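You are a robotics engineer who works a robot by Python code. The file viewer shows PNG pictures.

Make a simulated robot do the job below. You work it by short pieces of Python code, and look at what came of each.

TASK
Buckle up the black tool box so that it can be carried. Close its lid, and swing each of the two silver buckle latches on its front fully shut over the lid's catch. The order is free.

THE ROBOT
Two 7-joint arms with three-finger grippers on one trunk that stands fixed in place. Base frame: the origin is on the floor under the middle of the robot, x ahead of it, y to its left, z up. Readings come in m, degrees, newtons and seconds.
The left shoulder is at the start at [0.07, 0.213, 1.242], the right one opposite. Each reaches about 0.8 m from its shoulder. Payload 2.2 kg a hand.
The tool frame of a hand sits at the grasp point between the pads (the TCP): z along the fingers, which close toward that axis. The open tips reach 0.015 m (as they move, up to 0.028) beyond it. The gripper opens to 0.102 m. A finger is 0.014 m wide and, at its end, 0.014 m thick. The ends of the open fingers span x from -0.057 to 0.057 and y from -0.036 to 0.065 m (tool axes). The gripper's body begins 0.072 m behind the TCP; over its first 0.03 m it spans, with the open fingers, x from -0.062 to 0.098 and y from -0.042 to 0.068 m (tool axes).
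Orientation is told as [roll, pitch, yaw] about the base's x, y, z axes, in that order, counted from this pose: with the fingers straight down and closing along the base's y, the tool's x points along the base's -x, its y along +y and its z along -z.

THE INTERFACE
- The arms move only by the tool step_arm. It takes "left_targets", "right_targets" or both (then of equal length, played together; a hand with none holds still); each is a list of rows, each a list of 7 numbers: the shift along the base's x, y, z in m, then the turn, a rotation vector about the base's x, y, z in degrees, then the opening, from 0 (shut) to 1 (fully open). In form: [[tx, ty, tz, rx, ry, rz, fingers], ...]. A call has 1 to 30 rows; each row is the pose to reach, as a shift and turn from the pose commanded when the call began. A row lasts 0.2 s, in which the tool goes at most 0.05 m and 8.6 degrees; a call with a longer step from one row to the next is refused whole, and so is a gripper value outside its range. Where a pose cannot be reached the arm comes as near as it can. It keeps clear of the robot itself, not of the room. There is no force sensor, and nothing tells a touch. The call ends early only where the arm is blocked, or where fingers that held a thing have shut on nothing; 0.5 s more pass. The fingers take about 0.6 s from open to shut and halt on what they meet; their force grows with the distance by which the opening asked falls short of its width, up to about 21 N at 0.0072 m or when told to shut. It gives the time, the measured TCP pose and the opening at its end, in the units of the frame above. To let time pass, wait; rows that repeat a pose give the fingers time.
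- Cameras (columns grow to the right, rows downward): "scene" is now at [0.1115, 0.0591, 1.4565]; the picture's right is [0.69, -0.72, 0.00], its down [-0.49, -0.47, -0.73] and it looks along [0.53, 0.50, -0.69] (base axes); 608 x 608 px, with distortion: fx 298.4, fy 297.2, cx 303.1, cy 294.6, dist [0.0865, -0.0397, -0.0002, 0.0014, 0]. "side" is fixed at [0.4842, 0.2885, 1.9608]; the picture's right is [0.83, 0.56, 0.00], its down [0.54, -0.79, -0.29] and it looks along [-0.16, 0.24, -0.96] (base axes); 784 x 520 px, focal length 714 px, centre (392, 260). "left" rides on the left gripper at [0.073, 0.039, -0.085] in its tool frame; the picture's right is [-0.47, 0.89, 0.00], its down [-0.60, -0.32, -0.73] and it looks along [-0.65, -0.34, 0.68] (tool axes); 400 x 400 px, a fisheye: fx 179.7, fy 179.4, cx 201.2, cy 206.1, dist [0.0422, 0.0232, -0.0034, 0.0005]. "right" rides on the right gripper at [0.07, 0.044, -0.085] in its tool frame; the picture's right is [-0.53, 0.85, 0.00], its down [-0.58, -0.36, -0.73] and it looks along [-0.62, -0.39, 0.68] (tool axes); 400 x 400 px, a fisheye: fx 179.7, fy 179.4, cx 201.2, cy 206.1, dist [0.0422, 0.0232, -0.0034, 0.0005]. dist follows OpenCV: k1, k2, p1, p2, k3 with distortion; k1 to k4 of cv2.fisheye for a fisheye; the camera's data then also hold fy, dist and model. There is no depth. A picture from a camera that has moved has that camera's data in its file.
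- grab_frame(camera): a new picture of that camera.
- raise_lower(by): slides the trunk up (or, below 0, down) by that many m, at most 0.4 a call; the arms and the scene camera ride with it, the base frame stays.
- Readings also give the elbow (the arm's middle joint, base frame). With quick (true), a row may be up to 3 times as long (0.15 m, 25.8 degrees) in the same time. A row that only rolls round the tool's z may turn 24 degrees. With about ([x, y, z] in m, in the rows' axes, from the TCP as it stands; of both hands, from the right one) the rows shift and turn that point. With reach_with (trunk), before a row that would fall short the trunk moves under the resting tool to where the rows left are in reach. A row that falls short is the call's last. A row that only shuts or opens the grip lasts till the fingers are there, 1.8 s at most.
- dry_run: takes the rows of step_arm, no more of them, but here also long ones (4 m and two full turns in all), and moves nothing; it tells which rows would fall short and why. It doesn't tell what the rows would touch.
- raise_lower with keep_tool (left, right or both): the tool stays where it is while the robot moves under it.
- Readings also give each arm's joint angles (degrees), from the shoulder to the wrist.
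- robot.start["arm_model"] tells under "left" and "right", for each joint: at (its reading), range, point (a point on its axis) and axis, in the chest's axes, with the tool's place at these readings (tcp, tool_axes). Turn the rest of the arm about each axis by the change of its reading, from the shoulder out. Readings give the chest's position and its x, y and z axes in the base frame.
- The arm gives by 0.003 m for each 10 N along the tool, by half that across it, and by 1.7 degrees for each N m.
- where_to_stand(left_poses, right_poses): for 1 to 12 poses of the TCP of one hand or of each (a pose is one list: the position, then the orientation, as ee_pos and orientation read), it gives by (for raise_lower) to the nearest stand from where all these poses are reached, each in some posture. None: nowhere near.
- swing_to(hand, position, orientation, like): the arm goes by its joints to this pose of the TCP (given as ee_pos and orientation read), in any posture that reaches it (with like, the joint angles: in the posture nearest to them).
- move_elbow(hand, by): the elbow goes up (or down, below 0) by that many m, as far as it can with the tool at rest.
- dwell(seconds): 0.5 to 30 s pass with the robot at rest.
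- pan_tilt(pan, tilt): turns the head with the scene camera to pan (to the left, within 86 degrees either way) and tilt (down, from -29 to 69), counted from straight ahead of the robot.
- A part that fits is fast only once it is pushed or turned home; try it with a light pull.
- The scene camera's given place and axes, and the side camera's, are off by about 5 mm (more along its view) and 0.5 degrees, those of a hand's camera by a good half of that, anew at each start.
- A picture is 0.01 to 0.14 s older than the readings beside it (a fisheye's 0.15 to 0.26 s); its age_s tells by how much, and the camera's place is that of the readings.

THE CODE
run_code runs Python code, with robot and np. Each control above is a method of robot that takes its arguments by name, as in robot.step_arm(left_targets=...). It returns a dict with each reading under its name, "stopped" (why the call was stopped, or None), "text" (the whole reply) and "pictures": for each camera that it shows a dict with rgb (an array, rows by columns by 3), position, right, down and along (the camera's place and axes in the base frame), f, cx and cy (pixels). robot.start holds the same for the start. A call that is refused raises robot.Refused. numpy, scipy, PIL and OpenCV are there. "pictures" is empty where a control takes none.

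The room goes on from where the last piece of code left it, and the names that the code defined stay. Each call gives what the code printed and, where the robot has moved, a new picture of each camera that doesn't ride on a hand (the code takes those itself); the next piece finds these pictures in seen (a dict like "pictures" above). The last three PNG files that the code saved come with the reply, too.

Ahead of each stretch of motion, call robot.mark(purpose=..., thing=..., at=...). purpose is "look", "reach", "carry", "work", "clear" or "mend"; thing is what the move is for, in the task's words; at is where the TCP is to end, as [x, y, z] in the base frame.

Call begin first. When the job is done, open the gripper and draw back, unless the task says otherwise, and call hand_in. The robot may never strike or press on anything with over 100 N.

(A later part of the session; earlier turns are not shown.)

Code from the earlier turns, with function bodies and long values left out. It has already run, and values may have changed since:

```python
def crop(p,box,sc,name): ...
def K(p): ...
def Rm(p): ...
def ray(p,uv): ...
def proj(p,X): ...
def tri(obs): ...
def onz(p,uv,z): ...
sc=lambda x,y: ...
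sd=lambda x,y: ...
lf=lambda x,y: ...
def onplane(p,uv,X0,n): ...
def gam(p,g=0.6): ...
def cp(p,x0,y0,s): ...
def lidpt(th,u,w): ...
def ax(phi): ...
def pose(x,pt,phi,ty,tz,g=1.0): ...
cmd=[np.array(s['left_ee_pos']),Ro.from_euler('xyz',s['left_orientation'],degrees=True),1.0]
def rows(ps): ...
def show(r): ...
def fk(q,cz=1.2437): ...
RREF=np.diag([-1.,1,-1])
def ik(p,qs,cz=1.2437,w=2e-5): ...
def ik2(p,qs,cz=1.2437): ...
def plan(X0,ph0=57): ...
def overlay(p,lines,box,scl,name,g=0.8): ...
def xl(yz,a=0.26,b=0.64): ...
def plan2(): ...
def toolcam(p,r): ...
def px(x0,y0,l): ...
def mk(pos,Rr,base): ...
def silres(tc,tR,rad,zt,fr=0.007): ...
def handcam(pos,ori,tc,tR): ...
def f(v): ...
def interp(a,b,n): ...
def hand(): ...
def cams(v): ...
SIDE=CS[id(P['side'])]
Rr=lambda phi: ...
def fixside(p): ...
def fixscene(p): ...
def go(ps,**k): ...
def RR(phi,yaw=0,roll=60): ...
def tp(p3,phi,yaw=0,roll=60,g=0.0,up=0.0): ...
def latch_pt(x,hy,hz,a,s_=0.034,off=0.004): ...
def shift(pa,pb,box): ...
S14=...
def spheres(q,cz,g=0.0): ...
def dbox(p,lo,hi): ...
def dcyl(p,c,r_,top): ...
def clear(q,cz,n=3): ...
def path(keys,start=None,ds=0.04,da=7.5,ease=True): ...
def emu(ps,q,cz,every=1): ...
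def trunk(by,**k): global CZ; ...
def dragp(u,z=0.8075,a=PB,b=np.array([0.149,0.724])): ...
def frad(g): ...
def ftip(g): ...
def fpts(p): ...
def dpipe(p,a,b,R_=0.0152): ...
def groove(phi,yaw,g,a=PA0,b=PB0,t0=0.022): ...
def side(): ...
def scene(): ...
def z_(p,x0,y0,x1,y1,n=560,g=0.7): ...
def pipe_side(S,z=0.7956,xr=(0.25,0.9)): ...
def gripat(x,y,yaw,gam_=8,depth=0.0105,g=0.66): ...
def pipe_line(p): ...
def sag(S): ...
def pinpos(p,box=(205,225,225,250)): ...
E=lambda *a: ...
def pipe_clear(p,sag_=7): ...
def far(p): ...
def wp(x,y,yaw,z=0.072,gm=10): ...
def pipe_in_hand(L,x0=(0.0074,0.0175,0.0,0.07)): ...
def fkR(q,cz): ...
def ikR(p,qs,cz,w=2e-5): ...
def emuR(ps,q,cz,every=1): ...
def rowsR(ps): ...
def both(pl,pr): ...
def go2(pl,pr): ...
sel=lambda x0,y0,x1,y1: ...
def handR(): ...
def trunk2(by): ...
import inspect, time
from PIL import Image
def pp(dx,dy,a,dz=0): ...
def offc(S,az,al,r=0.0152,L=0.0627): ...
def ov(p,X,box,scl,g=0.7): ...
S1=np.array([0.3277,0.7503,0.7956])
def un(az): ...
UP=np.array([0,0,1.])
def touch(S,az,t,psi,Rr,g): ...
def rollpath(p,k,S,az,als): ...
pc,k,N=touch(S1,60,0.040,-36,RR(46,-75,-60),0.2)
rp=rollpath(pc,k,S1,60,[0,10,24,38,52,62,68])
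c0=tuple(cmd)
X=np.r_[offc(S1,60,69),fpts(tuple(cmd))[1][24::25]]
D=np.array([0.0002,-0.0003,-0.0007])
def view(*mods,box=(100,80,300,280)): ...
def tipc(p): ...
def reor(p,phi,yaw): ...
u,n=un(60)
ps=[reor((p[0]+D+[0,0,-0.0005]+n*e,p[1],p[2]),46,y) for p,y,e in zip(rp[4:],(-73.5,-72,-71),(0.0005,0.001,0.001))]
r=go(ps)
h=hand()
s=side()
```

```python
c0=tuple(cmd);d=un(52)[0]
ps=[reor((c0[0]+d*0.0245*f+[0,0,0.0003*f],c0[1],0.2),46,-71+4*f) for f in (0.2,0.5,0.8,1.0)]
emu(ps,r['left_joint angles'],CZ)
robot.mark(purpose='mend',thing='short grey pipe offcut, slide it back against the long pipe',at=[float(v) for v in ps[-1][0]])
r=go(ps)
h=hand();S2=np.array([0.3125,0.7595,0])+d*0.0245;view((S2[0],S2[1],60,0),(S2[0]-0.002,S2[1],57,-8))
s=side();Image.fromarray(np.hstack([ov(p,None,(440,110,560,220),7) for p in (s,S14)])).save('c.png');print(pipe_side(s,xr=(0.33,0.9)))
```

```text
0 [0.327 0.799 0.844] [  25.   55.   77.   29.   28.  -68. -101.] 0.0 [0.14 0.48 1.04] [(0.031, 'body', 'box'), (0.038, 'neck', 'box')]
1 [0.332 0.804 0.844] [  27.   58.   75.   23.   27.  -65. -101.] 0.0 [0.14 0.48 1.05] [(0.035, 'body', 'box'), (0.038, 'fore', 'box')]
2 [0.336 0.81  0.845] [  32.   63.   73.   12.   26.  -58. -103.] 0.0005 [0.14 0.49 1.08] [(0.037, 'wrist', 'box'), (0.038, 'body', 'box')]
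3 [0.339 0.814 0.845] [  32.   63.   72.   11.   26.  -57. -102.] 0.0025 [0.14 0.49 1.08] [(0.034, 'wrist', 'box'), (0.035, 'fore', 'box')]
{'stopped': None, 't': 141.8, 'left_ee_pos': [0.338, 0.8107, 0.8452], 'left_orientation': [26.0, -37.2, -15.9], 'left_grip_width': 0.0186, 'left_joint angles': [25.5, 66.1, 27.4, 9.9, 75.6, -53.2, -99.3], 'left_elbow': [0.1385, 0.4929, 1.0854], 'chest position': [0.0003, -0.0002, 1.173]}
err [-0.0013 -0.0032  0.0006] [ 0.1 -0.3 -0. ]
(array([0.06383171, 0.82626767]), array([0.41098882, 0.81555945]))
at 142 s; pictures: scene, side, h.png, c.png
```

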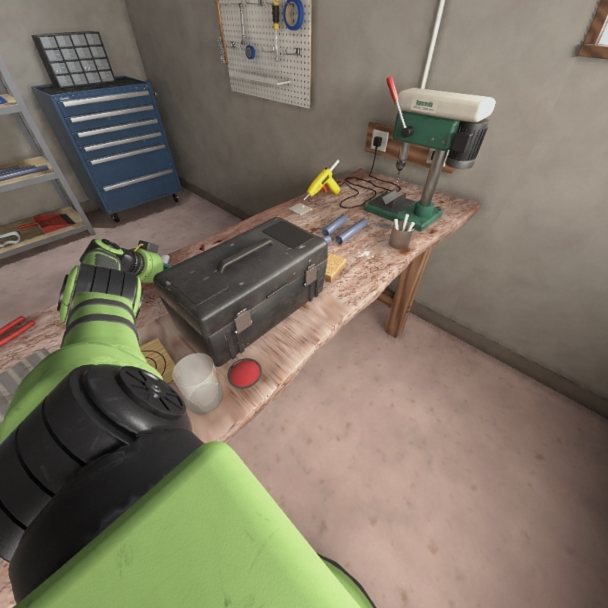

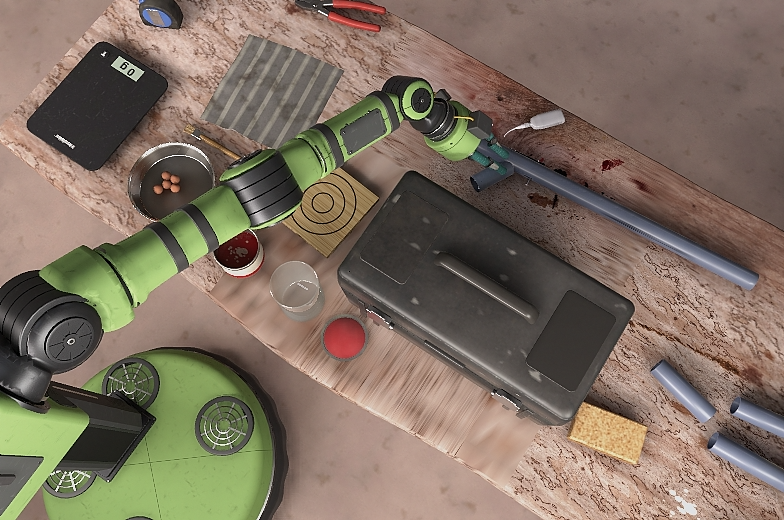

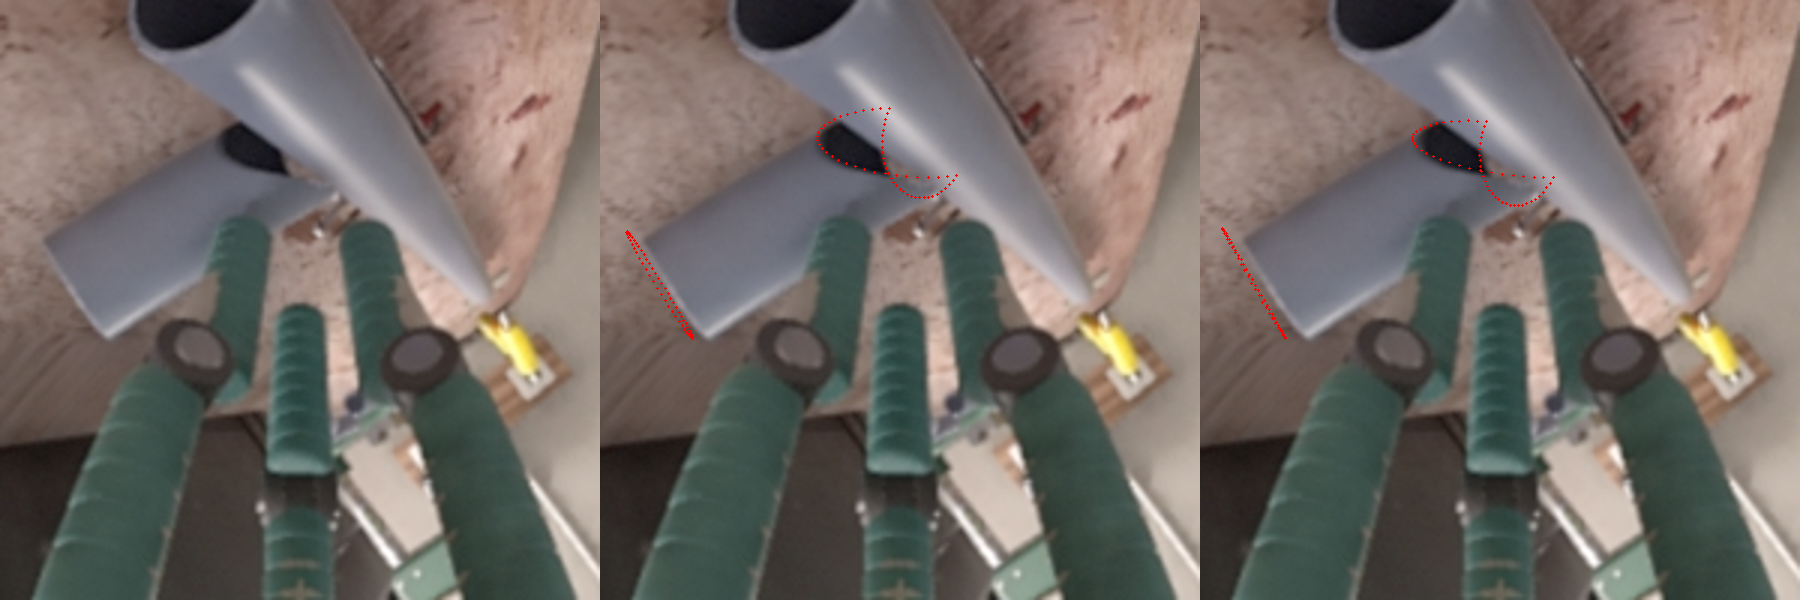

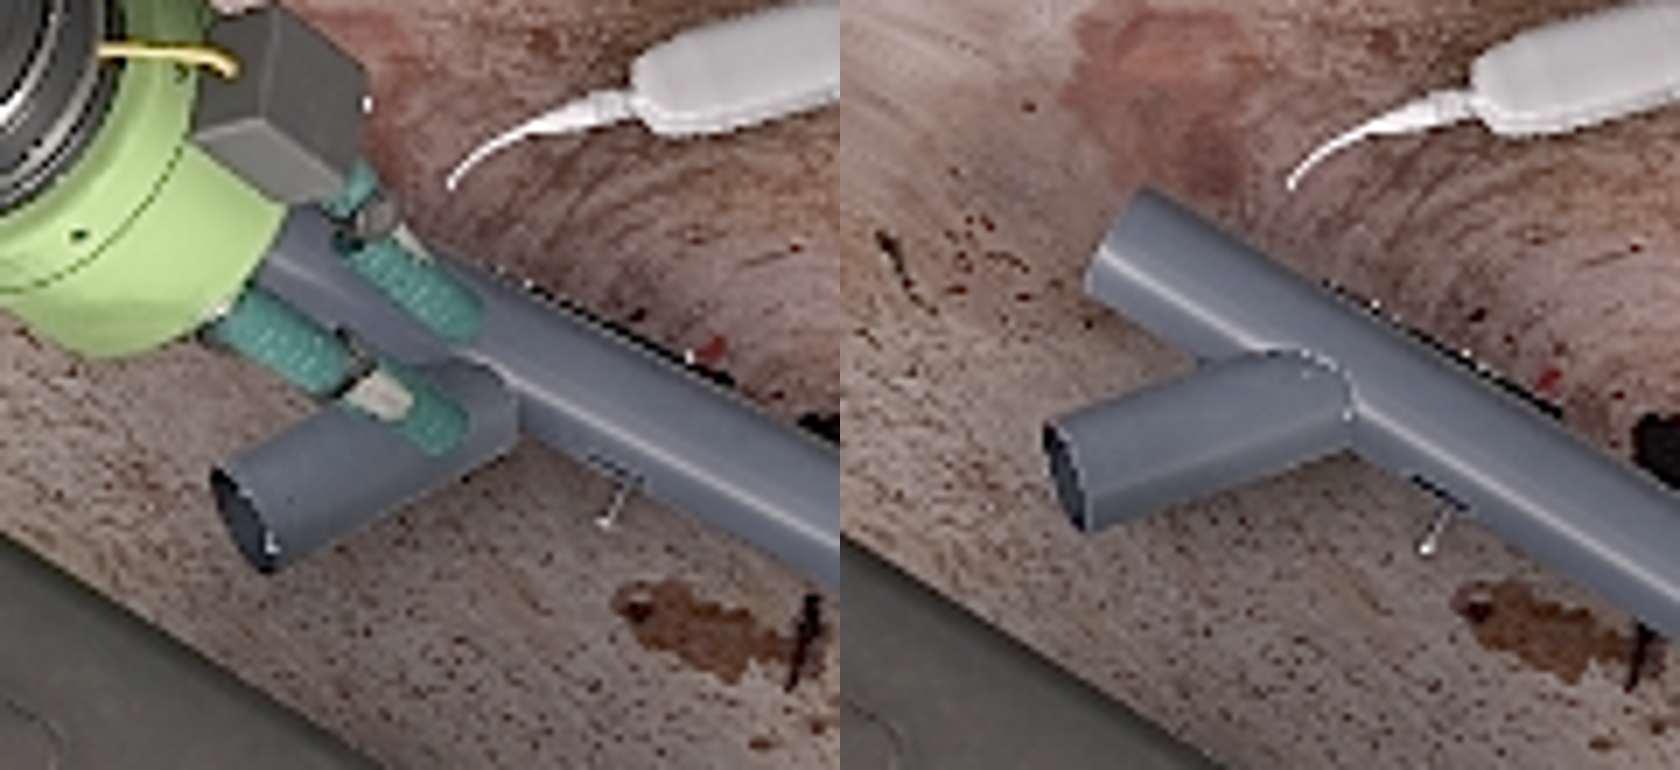

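```python
print(r['text'][:900])
cm=(np.array(r['left_ee_pos'])+[0.0004,0.0005,-0.001],cmd[1],0.2)
for y in (-64,-63,-62):
    p=reor((cm[0]+un(56)[0]*0.005,cm[1],0.2),46,y);q,e=ik(p,np.array([22,62,30,25,72,-58,-99.]),CZ);print(y,q.round(),e,clear(q,CZ))
print(robot.dry_run(left_targets=[[0,0,0,0,0,0,0.2]])['text'][:600])
print(robot.dry_run(left_targets=[[0,0.01,0,0,0,0,0.2]])['text'][:600])
```

```text
t: 141.8
left_ee_pos: [0.338, 0.8107, 0.8452]
left_orientation: [26.0, -37.2, -15.9]
left_grip_width: 0.0186
left_joint angles: [25.5, 66.1, 27.4, 9.9, 75.6, -53.2, -99.3]
left_elbow: [0.1385, 0.4929, 1.0854]
right_ee_pos: [0.5588, -0.1722, 1.0296]
right_orientation: [173.3, 89.6, 83.4]
right_grip_width: 0.0315
right_joint angles: [62.4, 44.0, -66.4, 56.6, -16.7, 80.4, -97.9]
right_elbow: [0.2833, -0.4052, 1.0702]
left joints allow a turn about the tool's z of: [0.0, 0.0]
trunk travel left (down, up): [-0.712, 0.228]
chest position: [0.0003, -0.0002, 1.173]
chest axes: [[1.0, 0.0, 0.0], [0.0, 1.0, 0.0005], [0.0, -0.0005, 1.0]]
head pan, tilt: [43.8, 43.2]
-64 [ 19.  64.  32.  17.  72. -52. -91.] 1.2823696356474712e-06 [(0.029, 'wrist', 'box'), (0.033, 'fore', 'box'), (0.037, 'neck', 'box')]
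-63 [ 15.  63.  34.  22.  71. -52. -87.] 1.5094030878363668e-05 [(0.027, 'wrist', 'box'), (0.031, 'fore', 'box'), (0.035, 'neck', 'box')]
-62 [ 12.  62.  35.  26.  70. -51. -83.] 1.8977136726212994e-05 [(0.025, 'wrist', 'box'), (0.03, 'fore', 'box'), (0.033, 'neck', 'box')]
every row is in reach
left hand would fall short: row 1 (row 1: the arm is stretched; short by 0.012 m and 0.0 degrees; the last pose is in reach with the trunk moved by -0.05 m; with reach_with the robot looks for a place from which the rows are in reach)
at 142 s; pictures: scene, side
```

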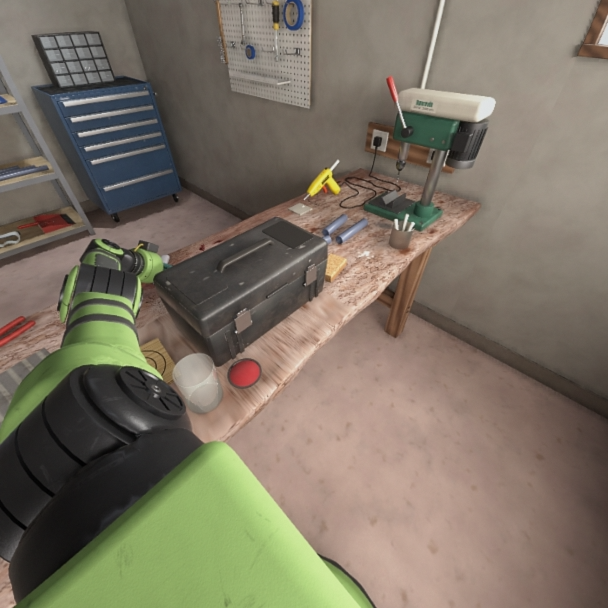

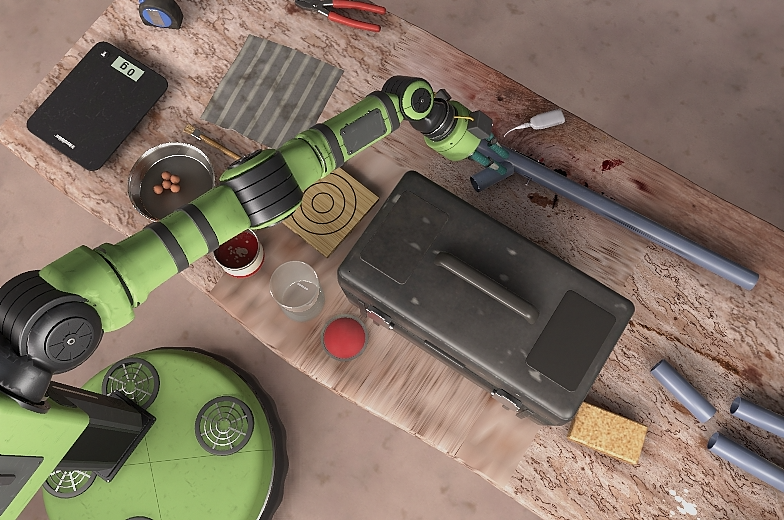

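```python
c0=tuple(cmd)
ps=[reor((c0[0]+un(56)[0]*0.0012*f,c0[1],0.2),46,-67+4*f) for f in (0.55,1.0)]
r=go(ps)
h=hand();view((S2[0]+0.001,S2[1]+0.001,60,0))
s=side();Image.fromarray(np.hstack([ov(p,None,(440,110,560,220),7) for p in (s,S14)])).save('c.png');print(pipe_side(s,xr=(0.33,0.9)))
```

```text
{'stopped': None, 't': 142.7, 'left_ee_pos': [0.3403, 0.8132, 0.8433], 'left_orientation': [26.0, -37.1, -12.4], 'left_grip_width': 0.0187, 'left_joint angles': [9.5, 64.5, 26.6, 24.6, 82.3, -49.6, -85.0], 'left_elbow': [0.1156, 0.4917, 1.0614], 'chest position': [0.0006, 0.0002, 1.1731]}
err [ 0.0003 -0.0016 -0.0013] [ 0.2 -0.2 -0.5]
(array([0.06369665, 0.82641372]), array([0.4109901 , 0.81555817]))
at 143 s; pictures: scene, side, h.png, c.png
```

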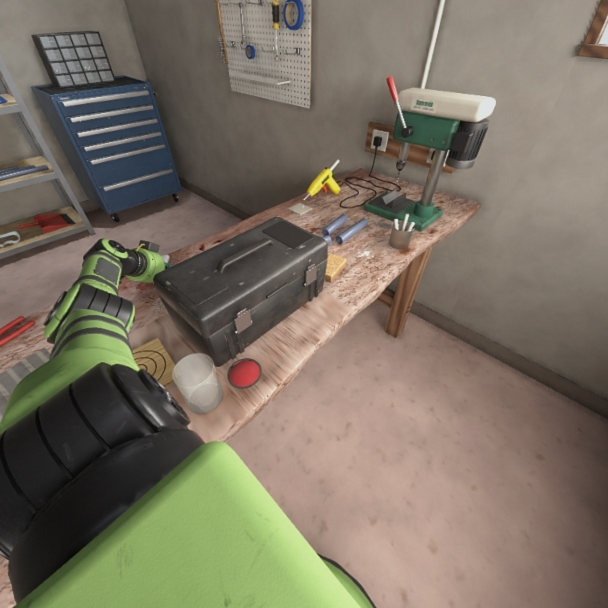

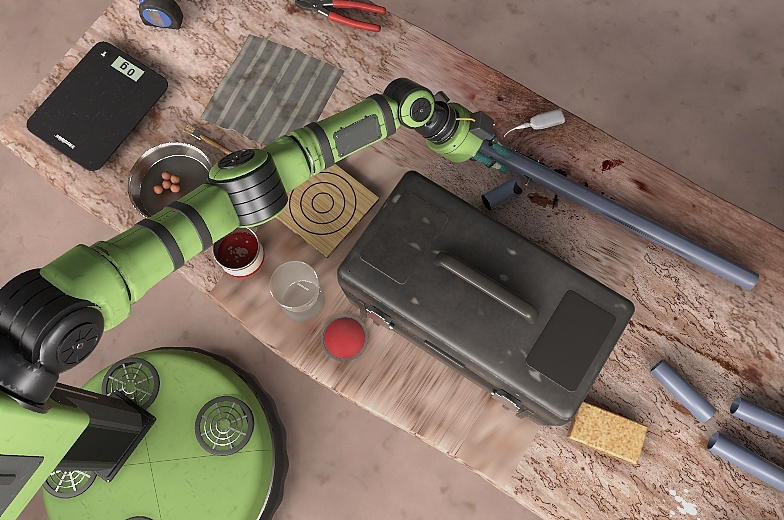

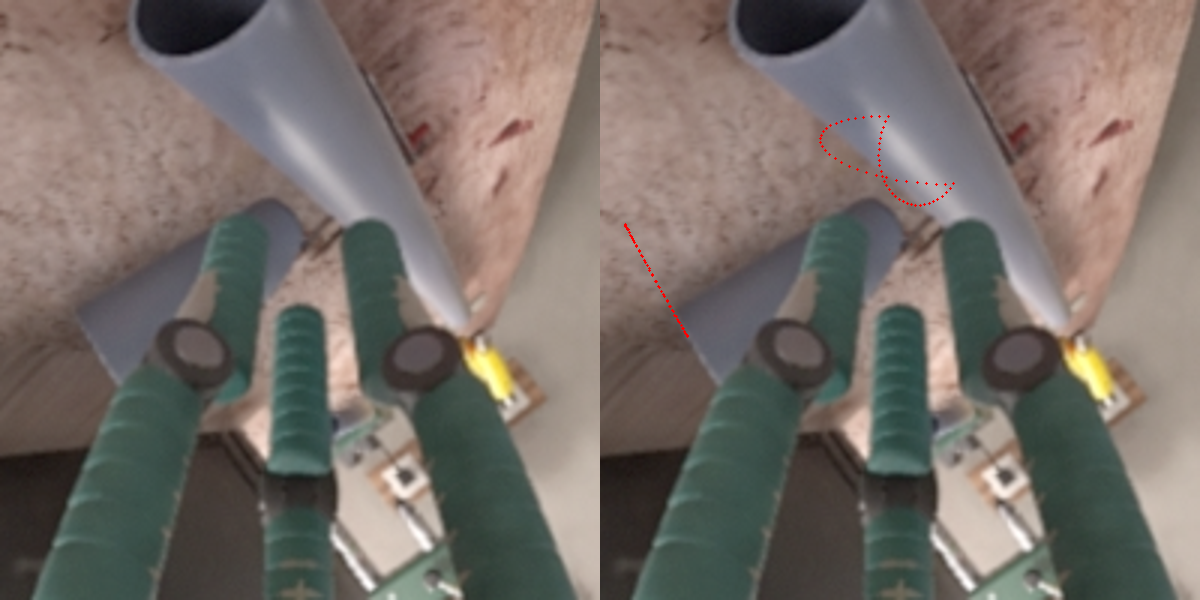

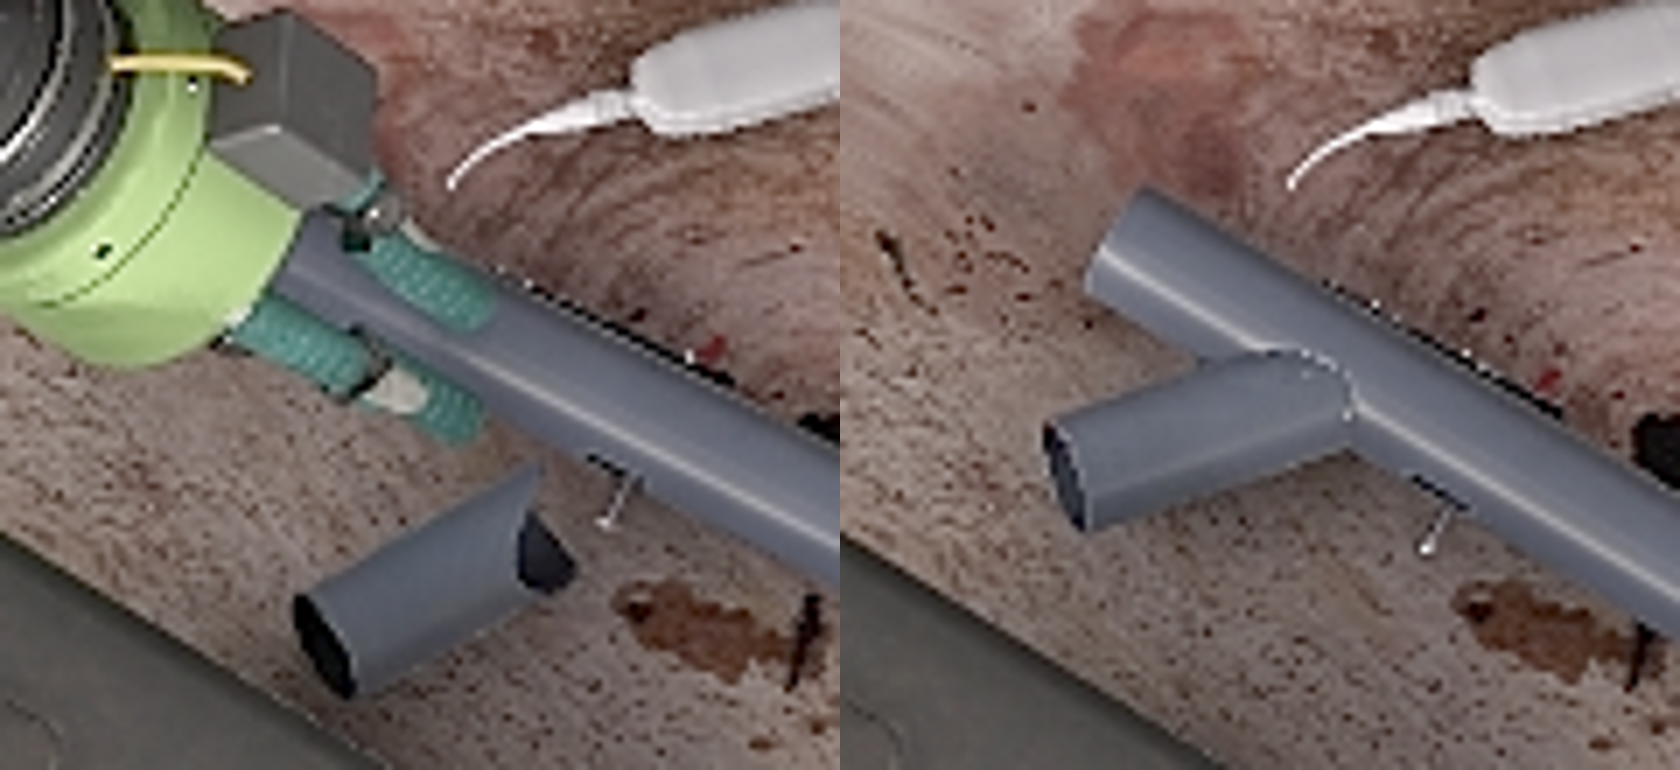

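```python
ims=[]
for i in range(3):
    s=side();ims.append(ov(s,None,(450,130,550,230),5));time.sleep(0.5)
Image.fromarray(np.hstack(ims)).save('c.png')
h=hand();view(box=(60,80,300,320))
Image.fromarray(np.hstack([ov(p,None,(450,130,550,230),7) for p in (SIDE,S14)])).save('c0.png')
```

```text
at 144 s; pictures: c.png, h.png, c0.png
```

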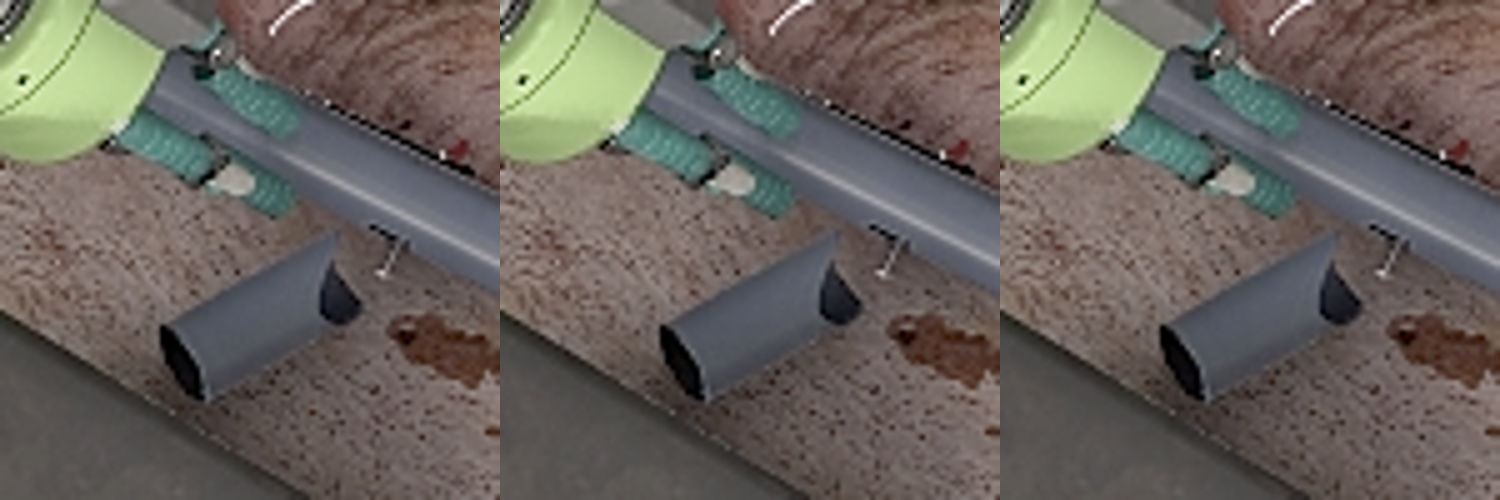

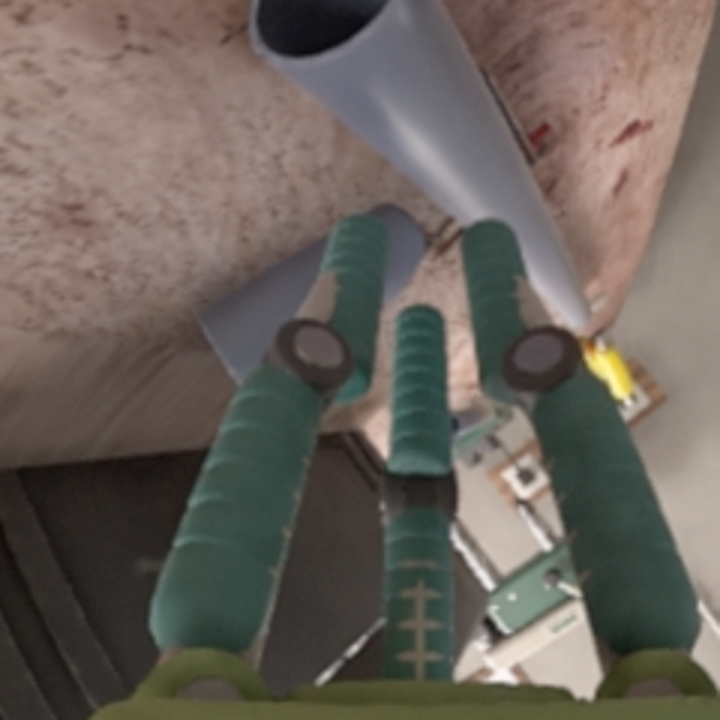

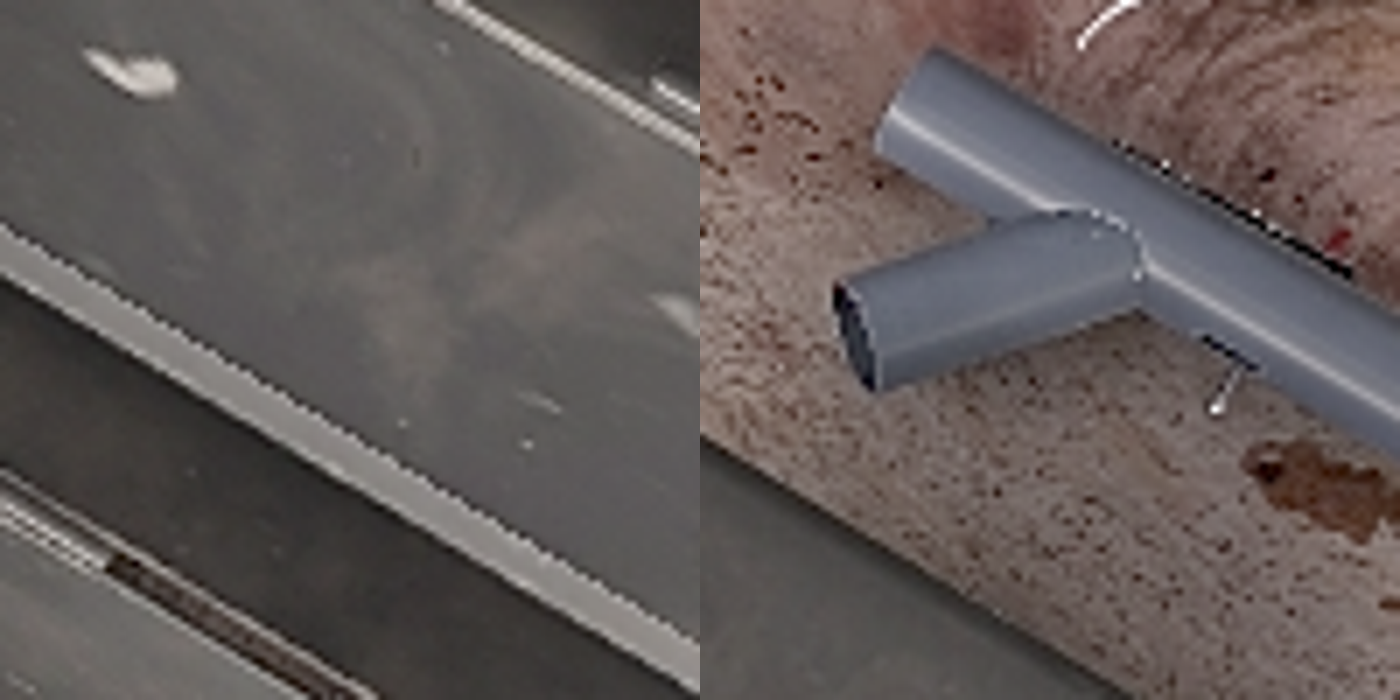

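```python
c=cp(s,450,130,5)
a=onz(*c(163,325),0.7956);b=onz(*c(207,401),0.7956);e1=onz(*c(335,231),0.7956)
S3=(a+b)/2;print(S3,np.degrees(np.arctan2(*(e1-a)[1::-1])))
bx=(470,160,540,220)
Image.fromarray(np.hstack([ov(s,offc(S3,az,al),bx,8) for az,al in ((62,130),(62,140),(62,150))])).save('c.png')
view((S3[0],S3[1],62,140))
qs=np.array([26,54,70,30,32,-66,-100.])
for t,psi in ((0.04,-36),(0.03,-36),(0.035,-15)):
  res=[]
  for cz in (1.12,1.15,1.174):
    for phi in (40,46,52,58,64):
      lo,hi=-85,-30
      for it in range(7):
        yaw=(lo+hi)/2;p=touch(S3,62,t,psi,RR(phi,yaw,-60),0.2)[0]
        w=p[0]-0.2135*(p[1].as_matrix()@RREF)[:,2]
        if np.linalg.norm(w-[0.071,0.213,cz])>0.5805: lo=yaw
        else: hi=yaw
      p=touch(S3,62,t,psi,RR(phi,hi,-60),0.2)[0];q,e=ik(p,qs,cz)
      if e<5e-4: res.append((clear(q,cz,2),cz,phi,round(hi,1),q.round().astype(int).tolist()))
  res.sort(key=lambda x:-x[0][0][0]);print(t,psi)
  for x in res[:5]:print(x)
```

```text
[0.36843603 0.75738995 0.7956    ] 63.08359112442118
0.04 -36
([(0.02, 'body', 'box'), (0.02, 'fore', 'box')], 1.12, 58, -63.5, [50, 58, 46, 21, 12, -68, -76])
([(0.015, 'body', 'box'), (0.018, 'neck', 'box')], 1.15, 58, -57.9, [46, 56, 48, 22, 11, -63, -70])
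([(0.014, 'fore', 'box'), (0.017, 'wrist', 'box')], 1.15, 52, -68.2, [42, 57, 55, 21, 20, -64, -87])
([(0.011, 'wrist', 'box'), (0.014, 'body', 'box')], 1.174, 52, -63.9, [39, 55, 57, 22, 19, -59, -84])
([(0.01, 'fore', 'box'), (0.022, 'wrist', 'box')], 1.12, 52, -72.1, [45, 59, 52, 22, 21, -69, -90])
0.03 -36
([(0.019, 'body', 'box'), (0.019, 'fore', 'box')], 1.12, 58, -70.8, [48, 59, 47, 22, 16, -72, -84])
([(0.014, 'body', 'box'), (0.02, 'neck', 'box')], 1.15, 58, -66.5, [45, 57, 50, 22, 15, -67, -81])
([(0.013, 'fore', 'box'), (0.018, 'body', 'box')], 1.15, 52, -73.8, [40, 57, 56, 22, 23, -67, -93])
([(0.013, 'body', 'box'), (0.014, 'wrist', 'box')], 1.174, 52, -70.4, [38, 56, 58, 21, 23, -63, -91])
([(0.012, 'body', 'box'), (0.021, 'neck', 'box')], 1.12, 64, -57.1, [54, 57, 41, 22, 5, -71, -65])
0.035 -15
([(0.022, 'fore', 'box'), (0.023, 'body', 'box')], 1.12, 58, -66.5, [49, 59, 47, 22, 14, -70, -80])
([(0.018, 'body', 'box'), (0.024, 'neck', 'box')], 1.15, 58, -61.8, [45, 57, 49, 22, 13, -65, -76])
([(0.017, 'body', 'box'), (0.017, 'wrist', 'box')], 1.174, 52, -67.0, [39, 56, 57, 21, 21, -61, -88])
([(0.016, 'fore', 'box'), (0.022, 'body', 'box')], 1.15, 52, -70.4, [40, 58, 56, 22, 22, -66, -90])
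([(0.015, 'body', 'box'), (0.024, 'neck', 'box')], 1.12, 64, -48.5, [55, 57, 40, 21, 2, -69, -56])
at 144 s; pictures: c.png, h.png
```

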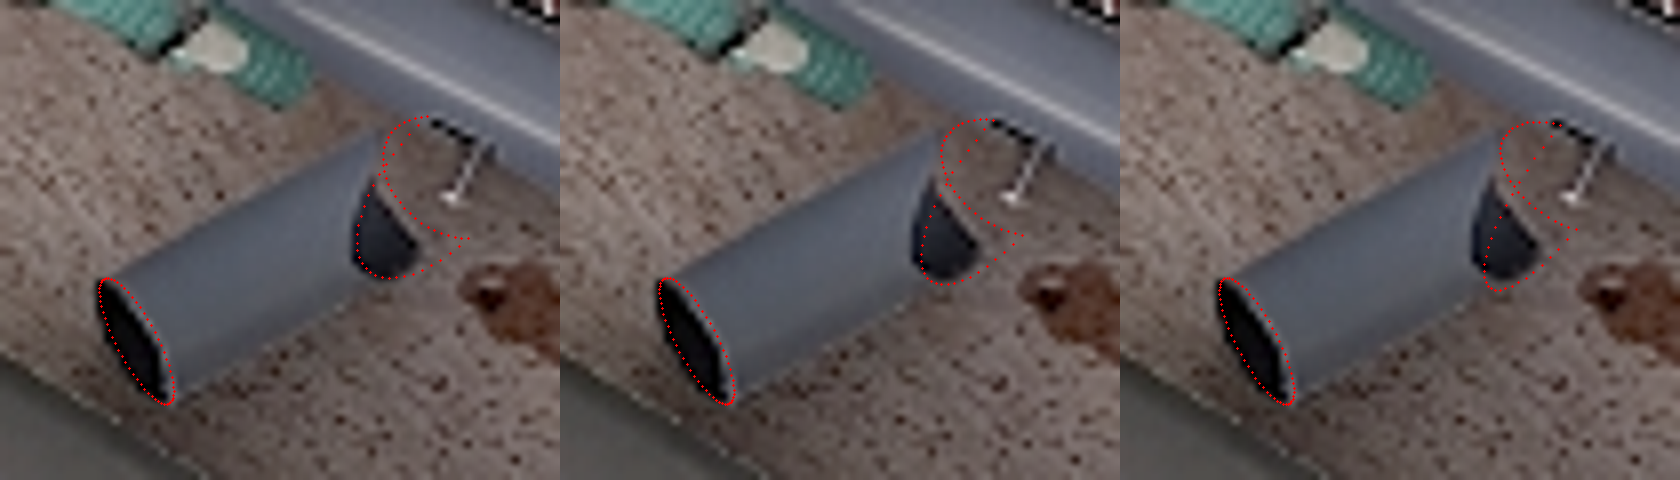

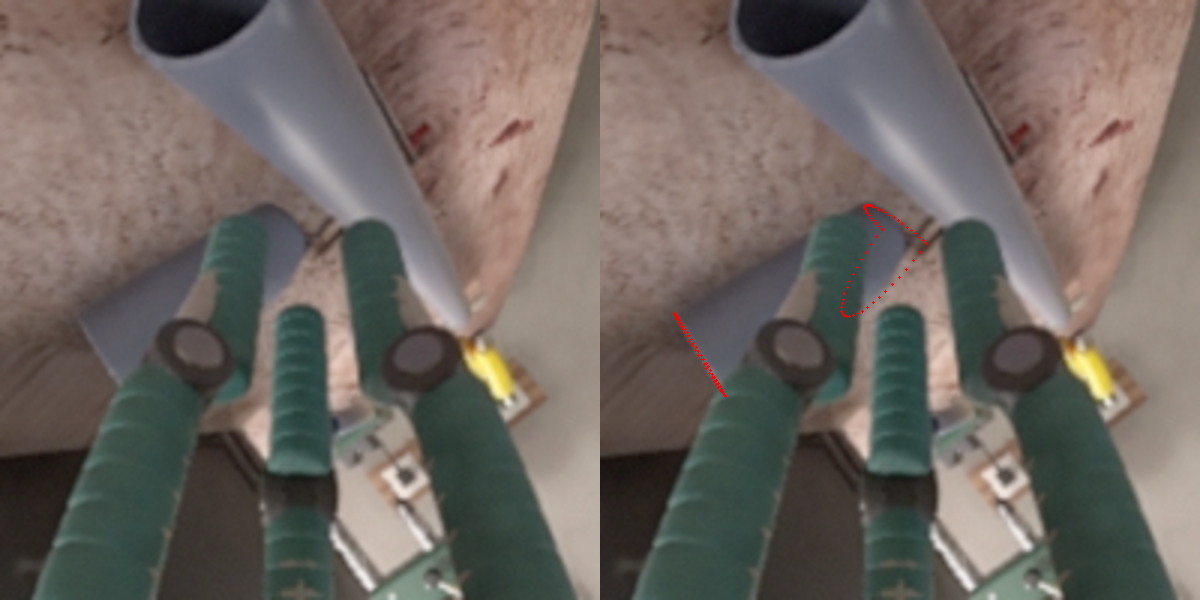

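```python
S3=np.array([0.3683,0.7575,0.7956]);az3=62.5
def wd(p): return np.linalg.norm(p[0]-0.2135*(p[1].as_matrix()@RREF)[:,2]-[0.071,0.213,CZ])
for phi,yaw in ((52,-66),(53,-65),(54,-64),(55,-62),(53,-66)):
    pc,k,N=touch(S3,az3,0.033,-24,RR(phi,yaw,-60),0.2)
    q,e=ik(pc,np.array([20,62,30,25,70,-55,-85.]),CZ);print(phi,yaw,wd(pc).round(4),wd((pc[0]+un(az3)[1]*0.03,pc[1],0)).round(4),q.round(),clear(q,CZ))
pc,k,N=touch(S3,az3,0.033,-24,RR(53,-65,-60),0.2)
rp=rollpath(pc,k,S3,az3,[0,10,24,38,50,58])
hov=(pc[0]+[0,0.001,0.007],pc[1],0.2);c0=tuple(cmd)
k1=interp(c0,hov,[0.25])[0];k1=(k1[0]+[-0.002,-0.002,0.010],k1[1],0.2)
k2=interp(c0,hov,[0.7])[0];k2=(k2[0]+[0,0,0.008],k2[1],0.2)
ps=path([k1,k2,hov],ds=0.018)
emu(ps,r['left_joint angles'],CZ)
print([(wd(p).round(4),dpipe(p,S3,S3+un(az3)[0])[:,0].min().round(4)) for p in ps])
print(robot.dry_run(left_targets=rows(ps))['text'][:600])
```

```text
52 -66 0.5763 0.5802 [ 22.  61.  23.  28.  63. -56. -75.] [(0.012, 'body', 'box'), (0.013, 'wrist', 'box'), (0.014, 'neck', 'box')]
53 -65 0.5767 0.5803 [ 24.  61.  21.  28.  61. -56. -73.] [(0.012, 'body', 'box'), (0.015, 'neck', 'box'), (0.015, 'wrist', 'box')]
54 -64 0.5772 0.5807 [ 26.  61.  20.  27.  60. -56. -71.] [(0.012, 'body', 'box'), (0.015, 'neck', 'box'), (0.016, 'wrist', 'box')]
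55 -62 0.5766 0.5798 [ 26.  61.  19.  28.  58. -56. -67.] [(0.011, 'body', 'box'), (0.014, 'neck', 'box'), (0.017, 'wrist', 'box')]
53 -66 0.5781 0.5819 [ 26.  61.  21.  25.  61. -56. -75.] [(0.013, 'body', 'box'), (0.016, 'neck', 'box'), (0.016, 'wrist', 'box')]
0 [0.3683 0.7575 0.7956] [[0.0147, 0.0572, -15.3724], [-0.0, 0.033, -24.0], [0.0267, 0.0402, -44.5467]]
10 [0.3659 0.7587 0.7956] [[0.0151, 0.0572, -10.8295], [0.0, 0.0321, -17.6995], [0.0257, 0.0402, -41.3607]]
24 [0.3627 0.7604 0.7956] [[0.0154, 0.0572, -4.4943], [0.0, 0.0321, -6.025], [0.024, 0.0402, -36.959]]
38 [0.3594 0.7622 0.7956] [[0.0154, 0.0565, 0.4676], [0.0001, 0.0314, 3.1123], [0.022, 0.0402, -32.6045]]
50 [0.3565 0.7636 0.7956] [[0.0152, 0.0565, 5.9045], [0.0001, 0.0308, 10.1344], [0.0201, 0.0402, -28.8954]]
58 [0.3547 0.7646 0.7956] [[0.015, 0.056, 7.9095], [0.0001, 0.0308, 16.7826], [0.0187, 0.0402, -26.4475]]
0 [0.344 0.811 0.85 ] [  6.  65.  27.  29.  82. -50. -80.] 0.0 [0.11 0.49 1.06] [(0.028, 'wrist', 'box'), (0.032, 'neck', 'box')]
1 [0.353 0.804 0.856] [  4.  65.  26.  33.  80. -51. -74.] 0.0 [0.11 0.49 1.06] [(0.026, 'wrist', 'box'), (0.028, 'body', 'box')]
2 [0.366 0.798 0.857] [  9.  65.  21.  33.  77. -52. -72.] 0.0 [0.12 0.49 1.06] [(0.024, 'body', 'box'), (0.024, 'wrist', 'box')]
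3 [0.379 0.791 0.857] [ 15.  65.  17.  31.  75. -53. -71.] 0.0 [0.13 0.49 1.07] [(0.019, 'body', 'box'), (0.025, 'neck', 'box')]
4 [0.388 0.786 0.854] [ 19.  65.  14.  30.  73. -54. -70.] 0.0 [0.14 0.49 1.07] [(0.015, 'body', 'box'), (0.021, 'neck', 'box')]
5 [0.392 0.783 0.851] [ 21.  64.  12.  29.  72. -54. -70.] 0.0 [0.14 0.49 1.07] [(0.013, 'body', 'box'), (0.018, 'neck', 'box')]
[(np.float64(0.5756), np.float64(0.0274)), (np.float64(0.5717), np.float64(0.0244)), (np.float64(0.5723), np.float64(0.0165)), (np.float64(0.5735), np.float64(0.0116)), (np.float64(0.5749), np.float64(0.0077)), (np.float64(0.5757), np.float64(0.0064))]
every row is in reach
at 144 s; pictures: scene, side
```

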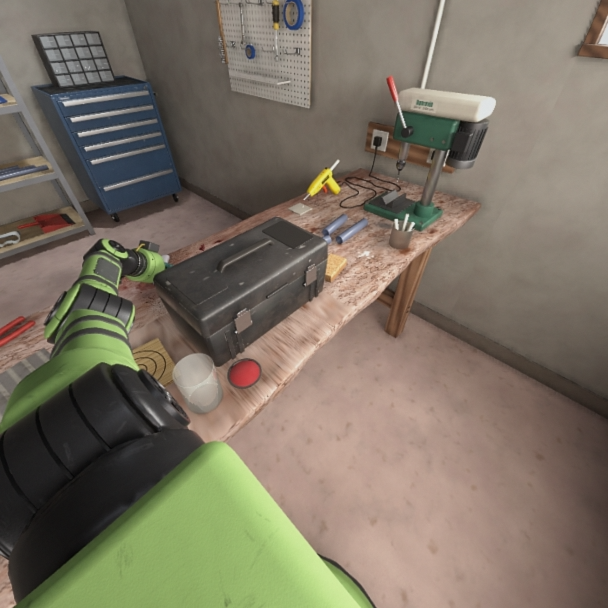

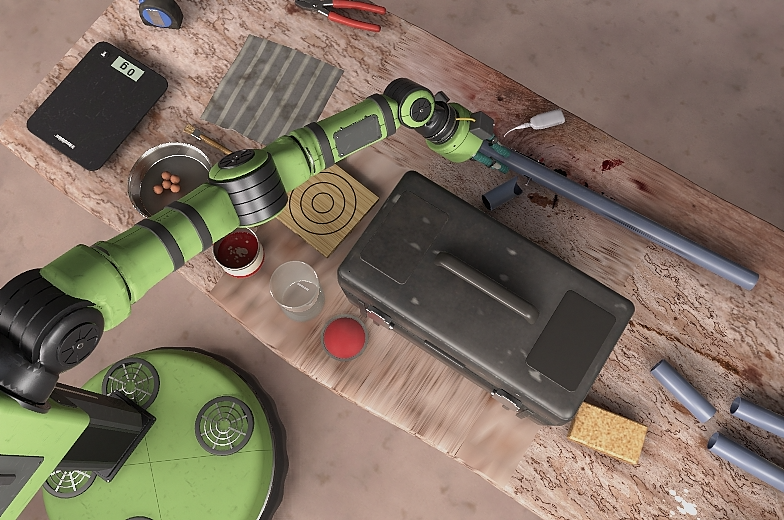

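```python
robot.mark(purpose='mend',thing='short grey pipe offcut, roll it back',at=[float(v) for v in pc[0]])
sb=side()
r=go(ps)
s=side();h=hand();print(clear(np.array(r['left_joint angles']),CZ),shift(sb,s,(430,245,545,325)))
view((S3[0],S3[1],az3,128))
crop(s,(350,60,600,260),5,'c.png')
```

```text
{'stopped': None, 't': 145.6, 'left_ee_pos': [0.3932, 0.7826, 0.8497], 'left_orientation': [21.1, -31.9, -11.3], 'left_grip_width': 0.0187, 'left_joint angles': [19.9, 64.2, 12.4, 30.1, 72.3, -53.5, -70.1], 'left_elbow': [0.1413, 0.4891, 1.065], 'chest position': [0.0006, 0.0002, 1.1731]}
err [ 0.0008 -0.0006 -0.0014] [ 0.3 -0.6 -0.2]
[(0.012, 'body', 'box'), (0.016, 'neck', 'box'), (0.019, 'wrist', 'box')] (array([0., 0., 0.]), np.float32(0.99971306))
at 146 s; pictures: scene, side, h.png, c.png
```

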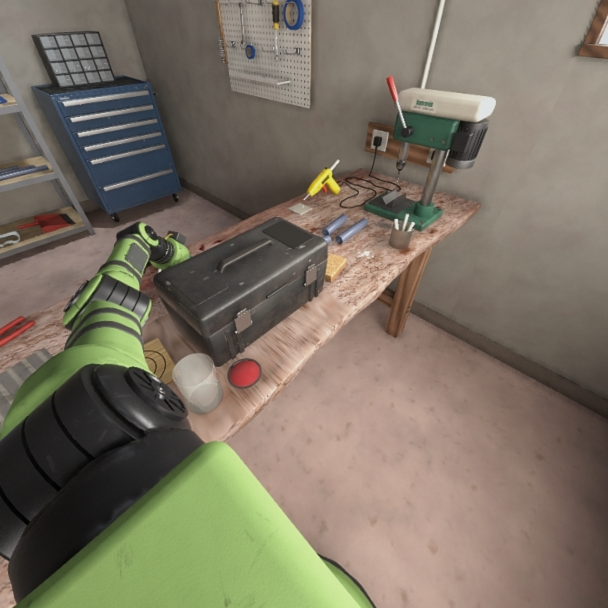

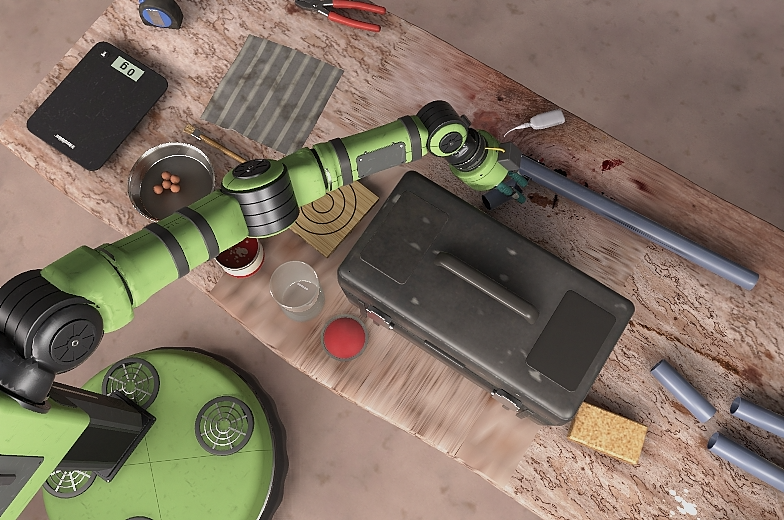

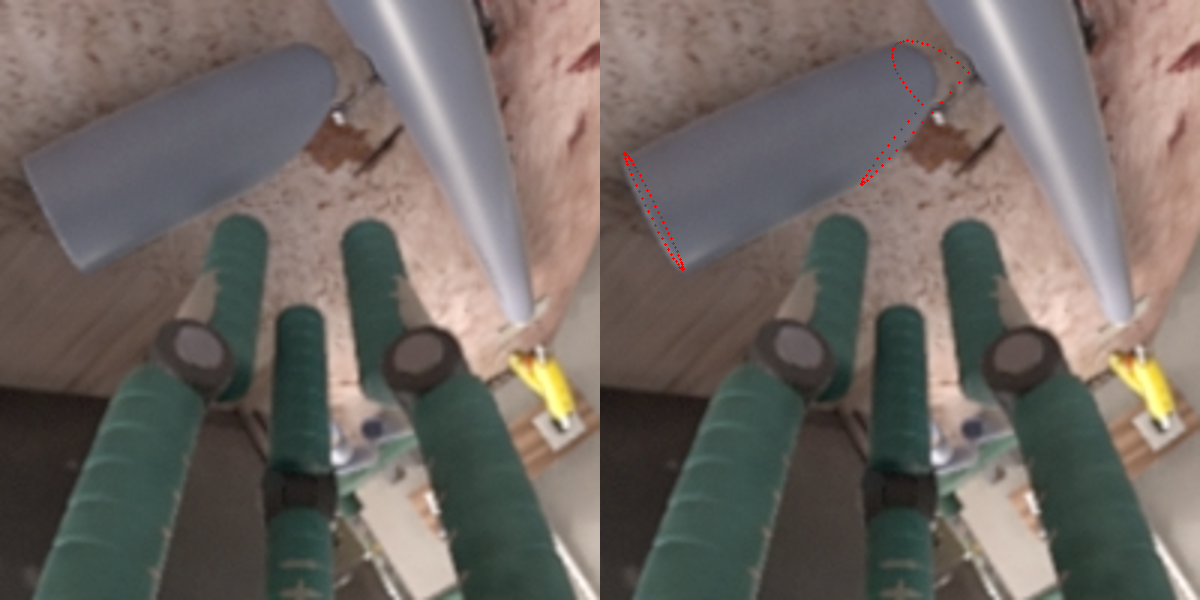

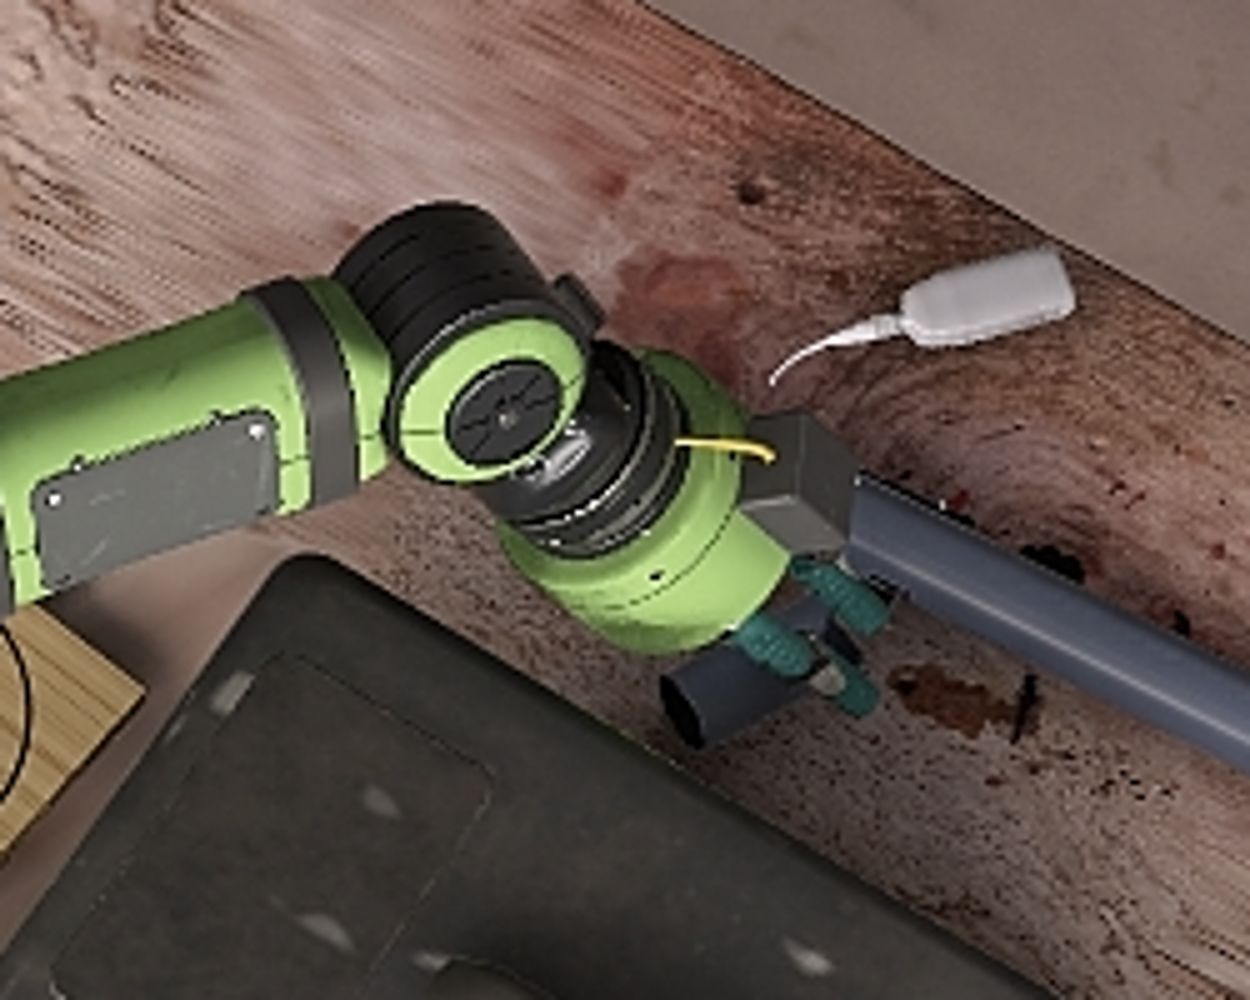

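```python
D=np.array([-0.0003,0.0002,-0.0005])
ps=[reor((p[0]+D,p[1],p[2]),53,-65+1.5*f) for p,f in zip(rp,(0,.17,.41,.66,.86,1))]
r=go([interp(tuple(cmd),ps[0],[0.7])[0]]+ps+[(ps[-1][0]+[-0.0005,0.0002,0.002],ps[-1][1],0.2),(ps[-1][0]+[0,0,0.007],ps[-1][1],0.2)])
time.sleep(0.5)
h=hand();view((0.3547,0.7646,62.5,70))
s=side();Image.fromarray(np.hstack([ov(p,None,(440,110,560,220),7) for p in (s,S14)])).save('c.png')
```

```text
{'stopped': None, 't': 147.9, 'left_ee_pos': [0.3653, 0.7952, 0.8506], 'left_orientation': [20.7, -31.8, -9.5], 'left_grip_width': 0.0187, 'left_joint angles': [15.2, 65.7, 16.4, 28.9, 74.9, -53.9, -72.0], 'left_elbow': [0.1297, 0.4907, 1.0682], 'chest position': [0.0005, -0.0, 1.173]}
err [ 0.0002 -0.0013 -0.0011] [-0.  -0.4 -0.1]
at 149 s; pictures: scene, side, h.png, c.png
```

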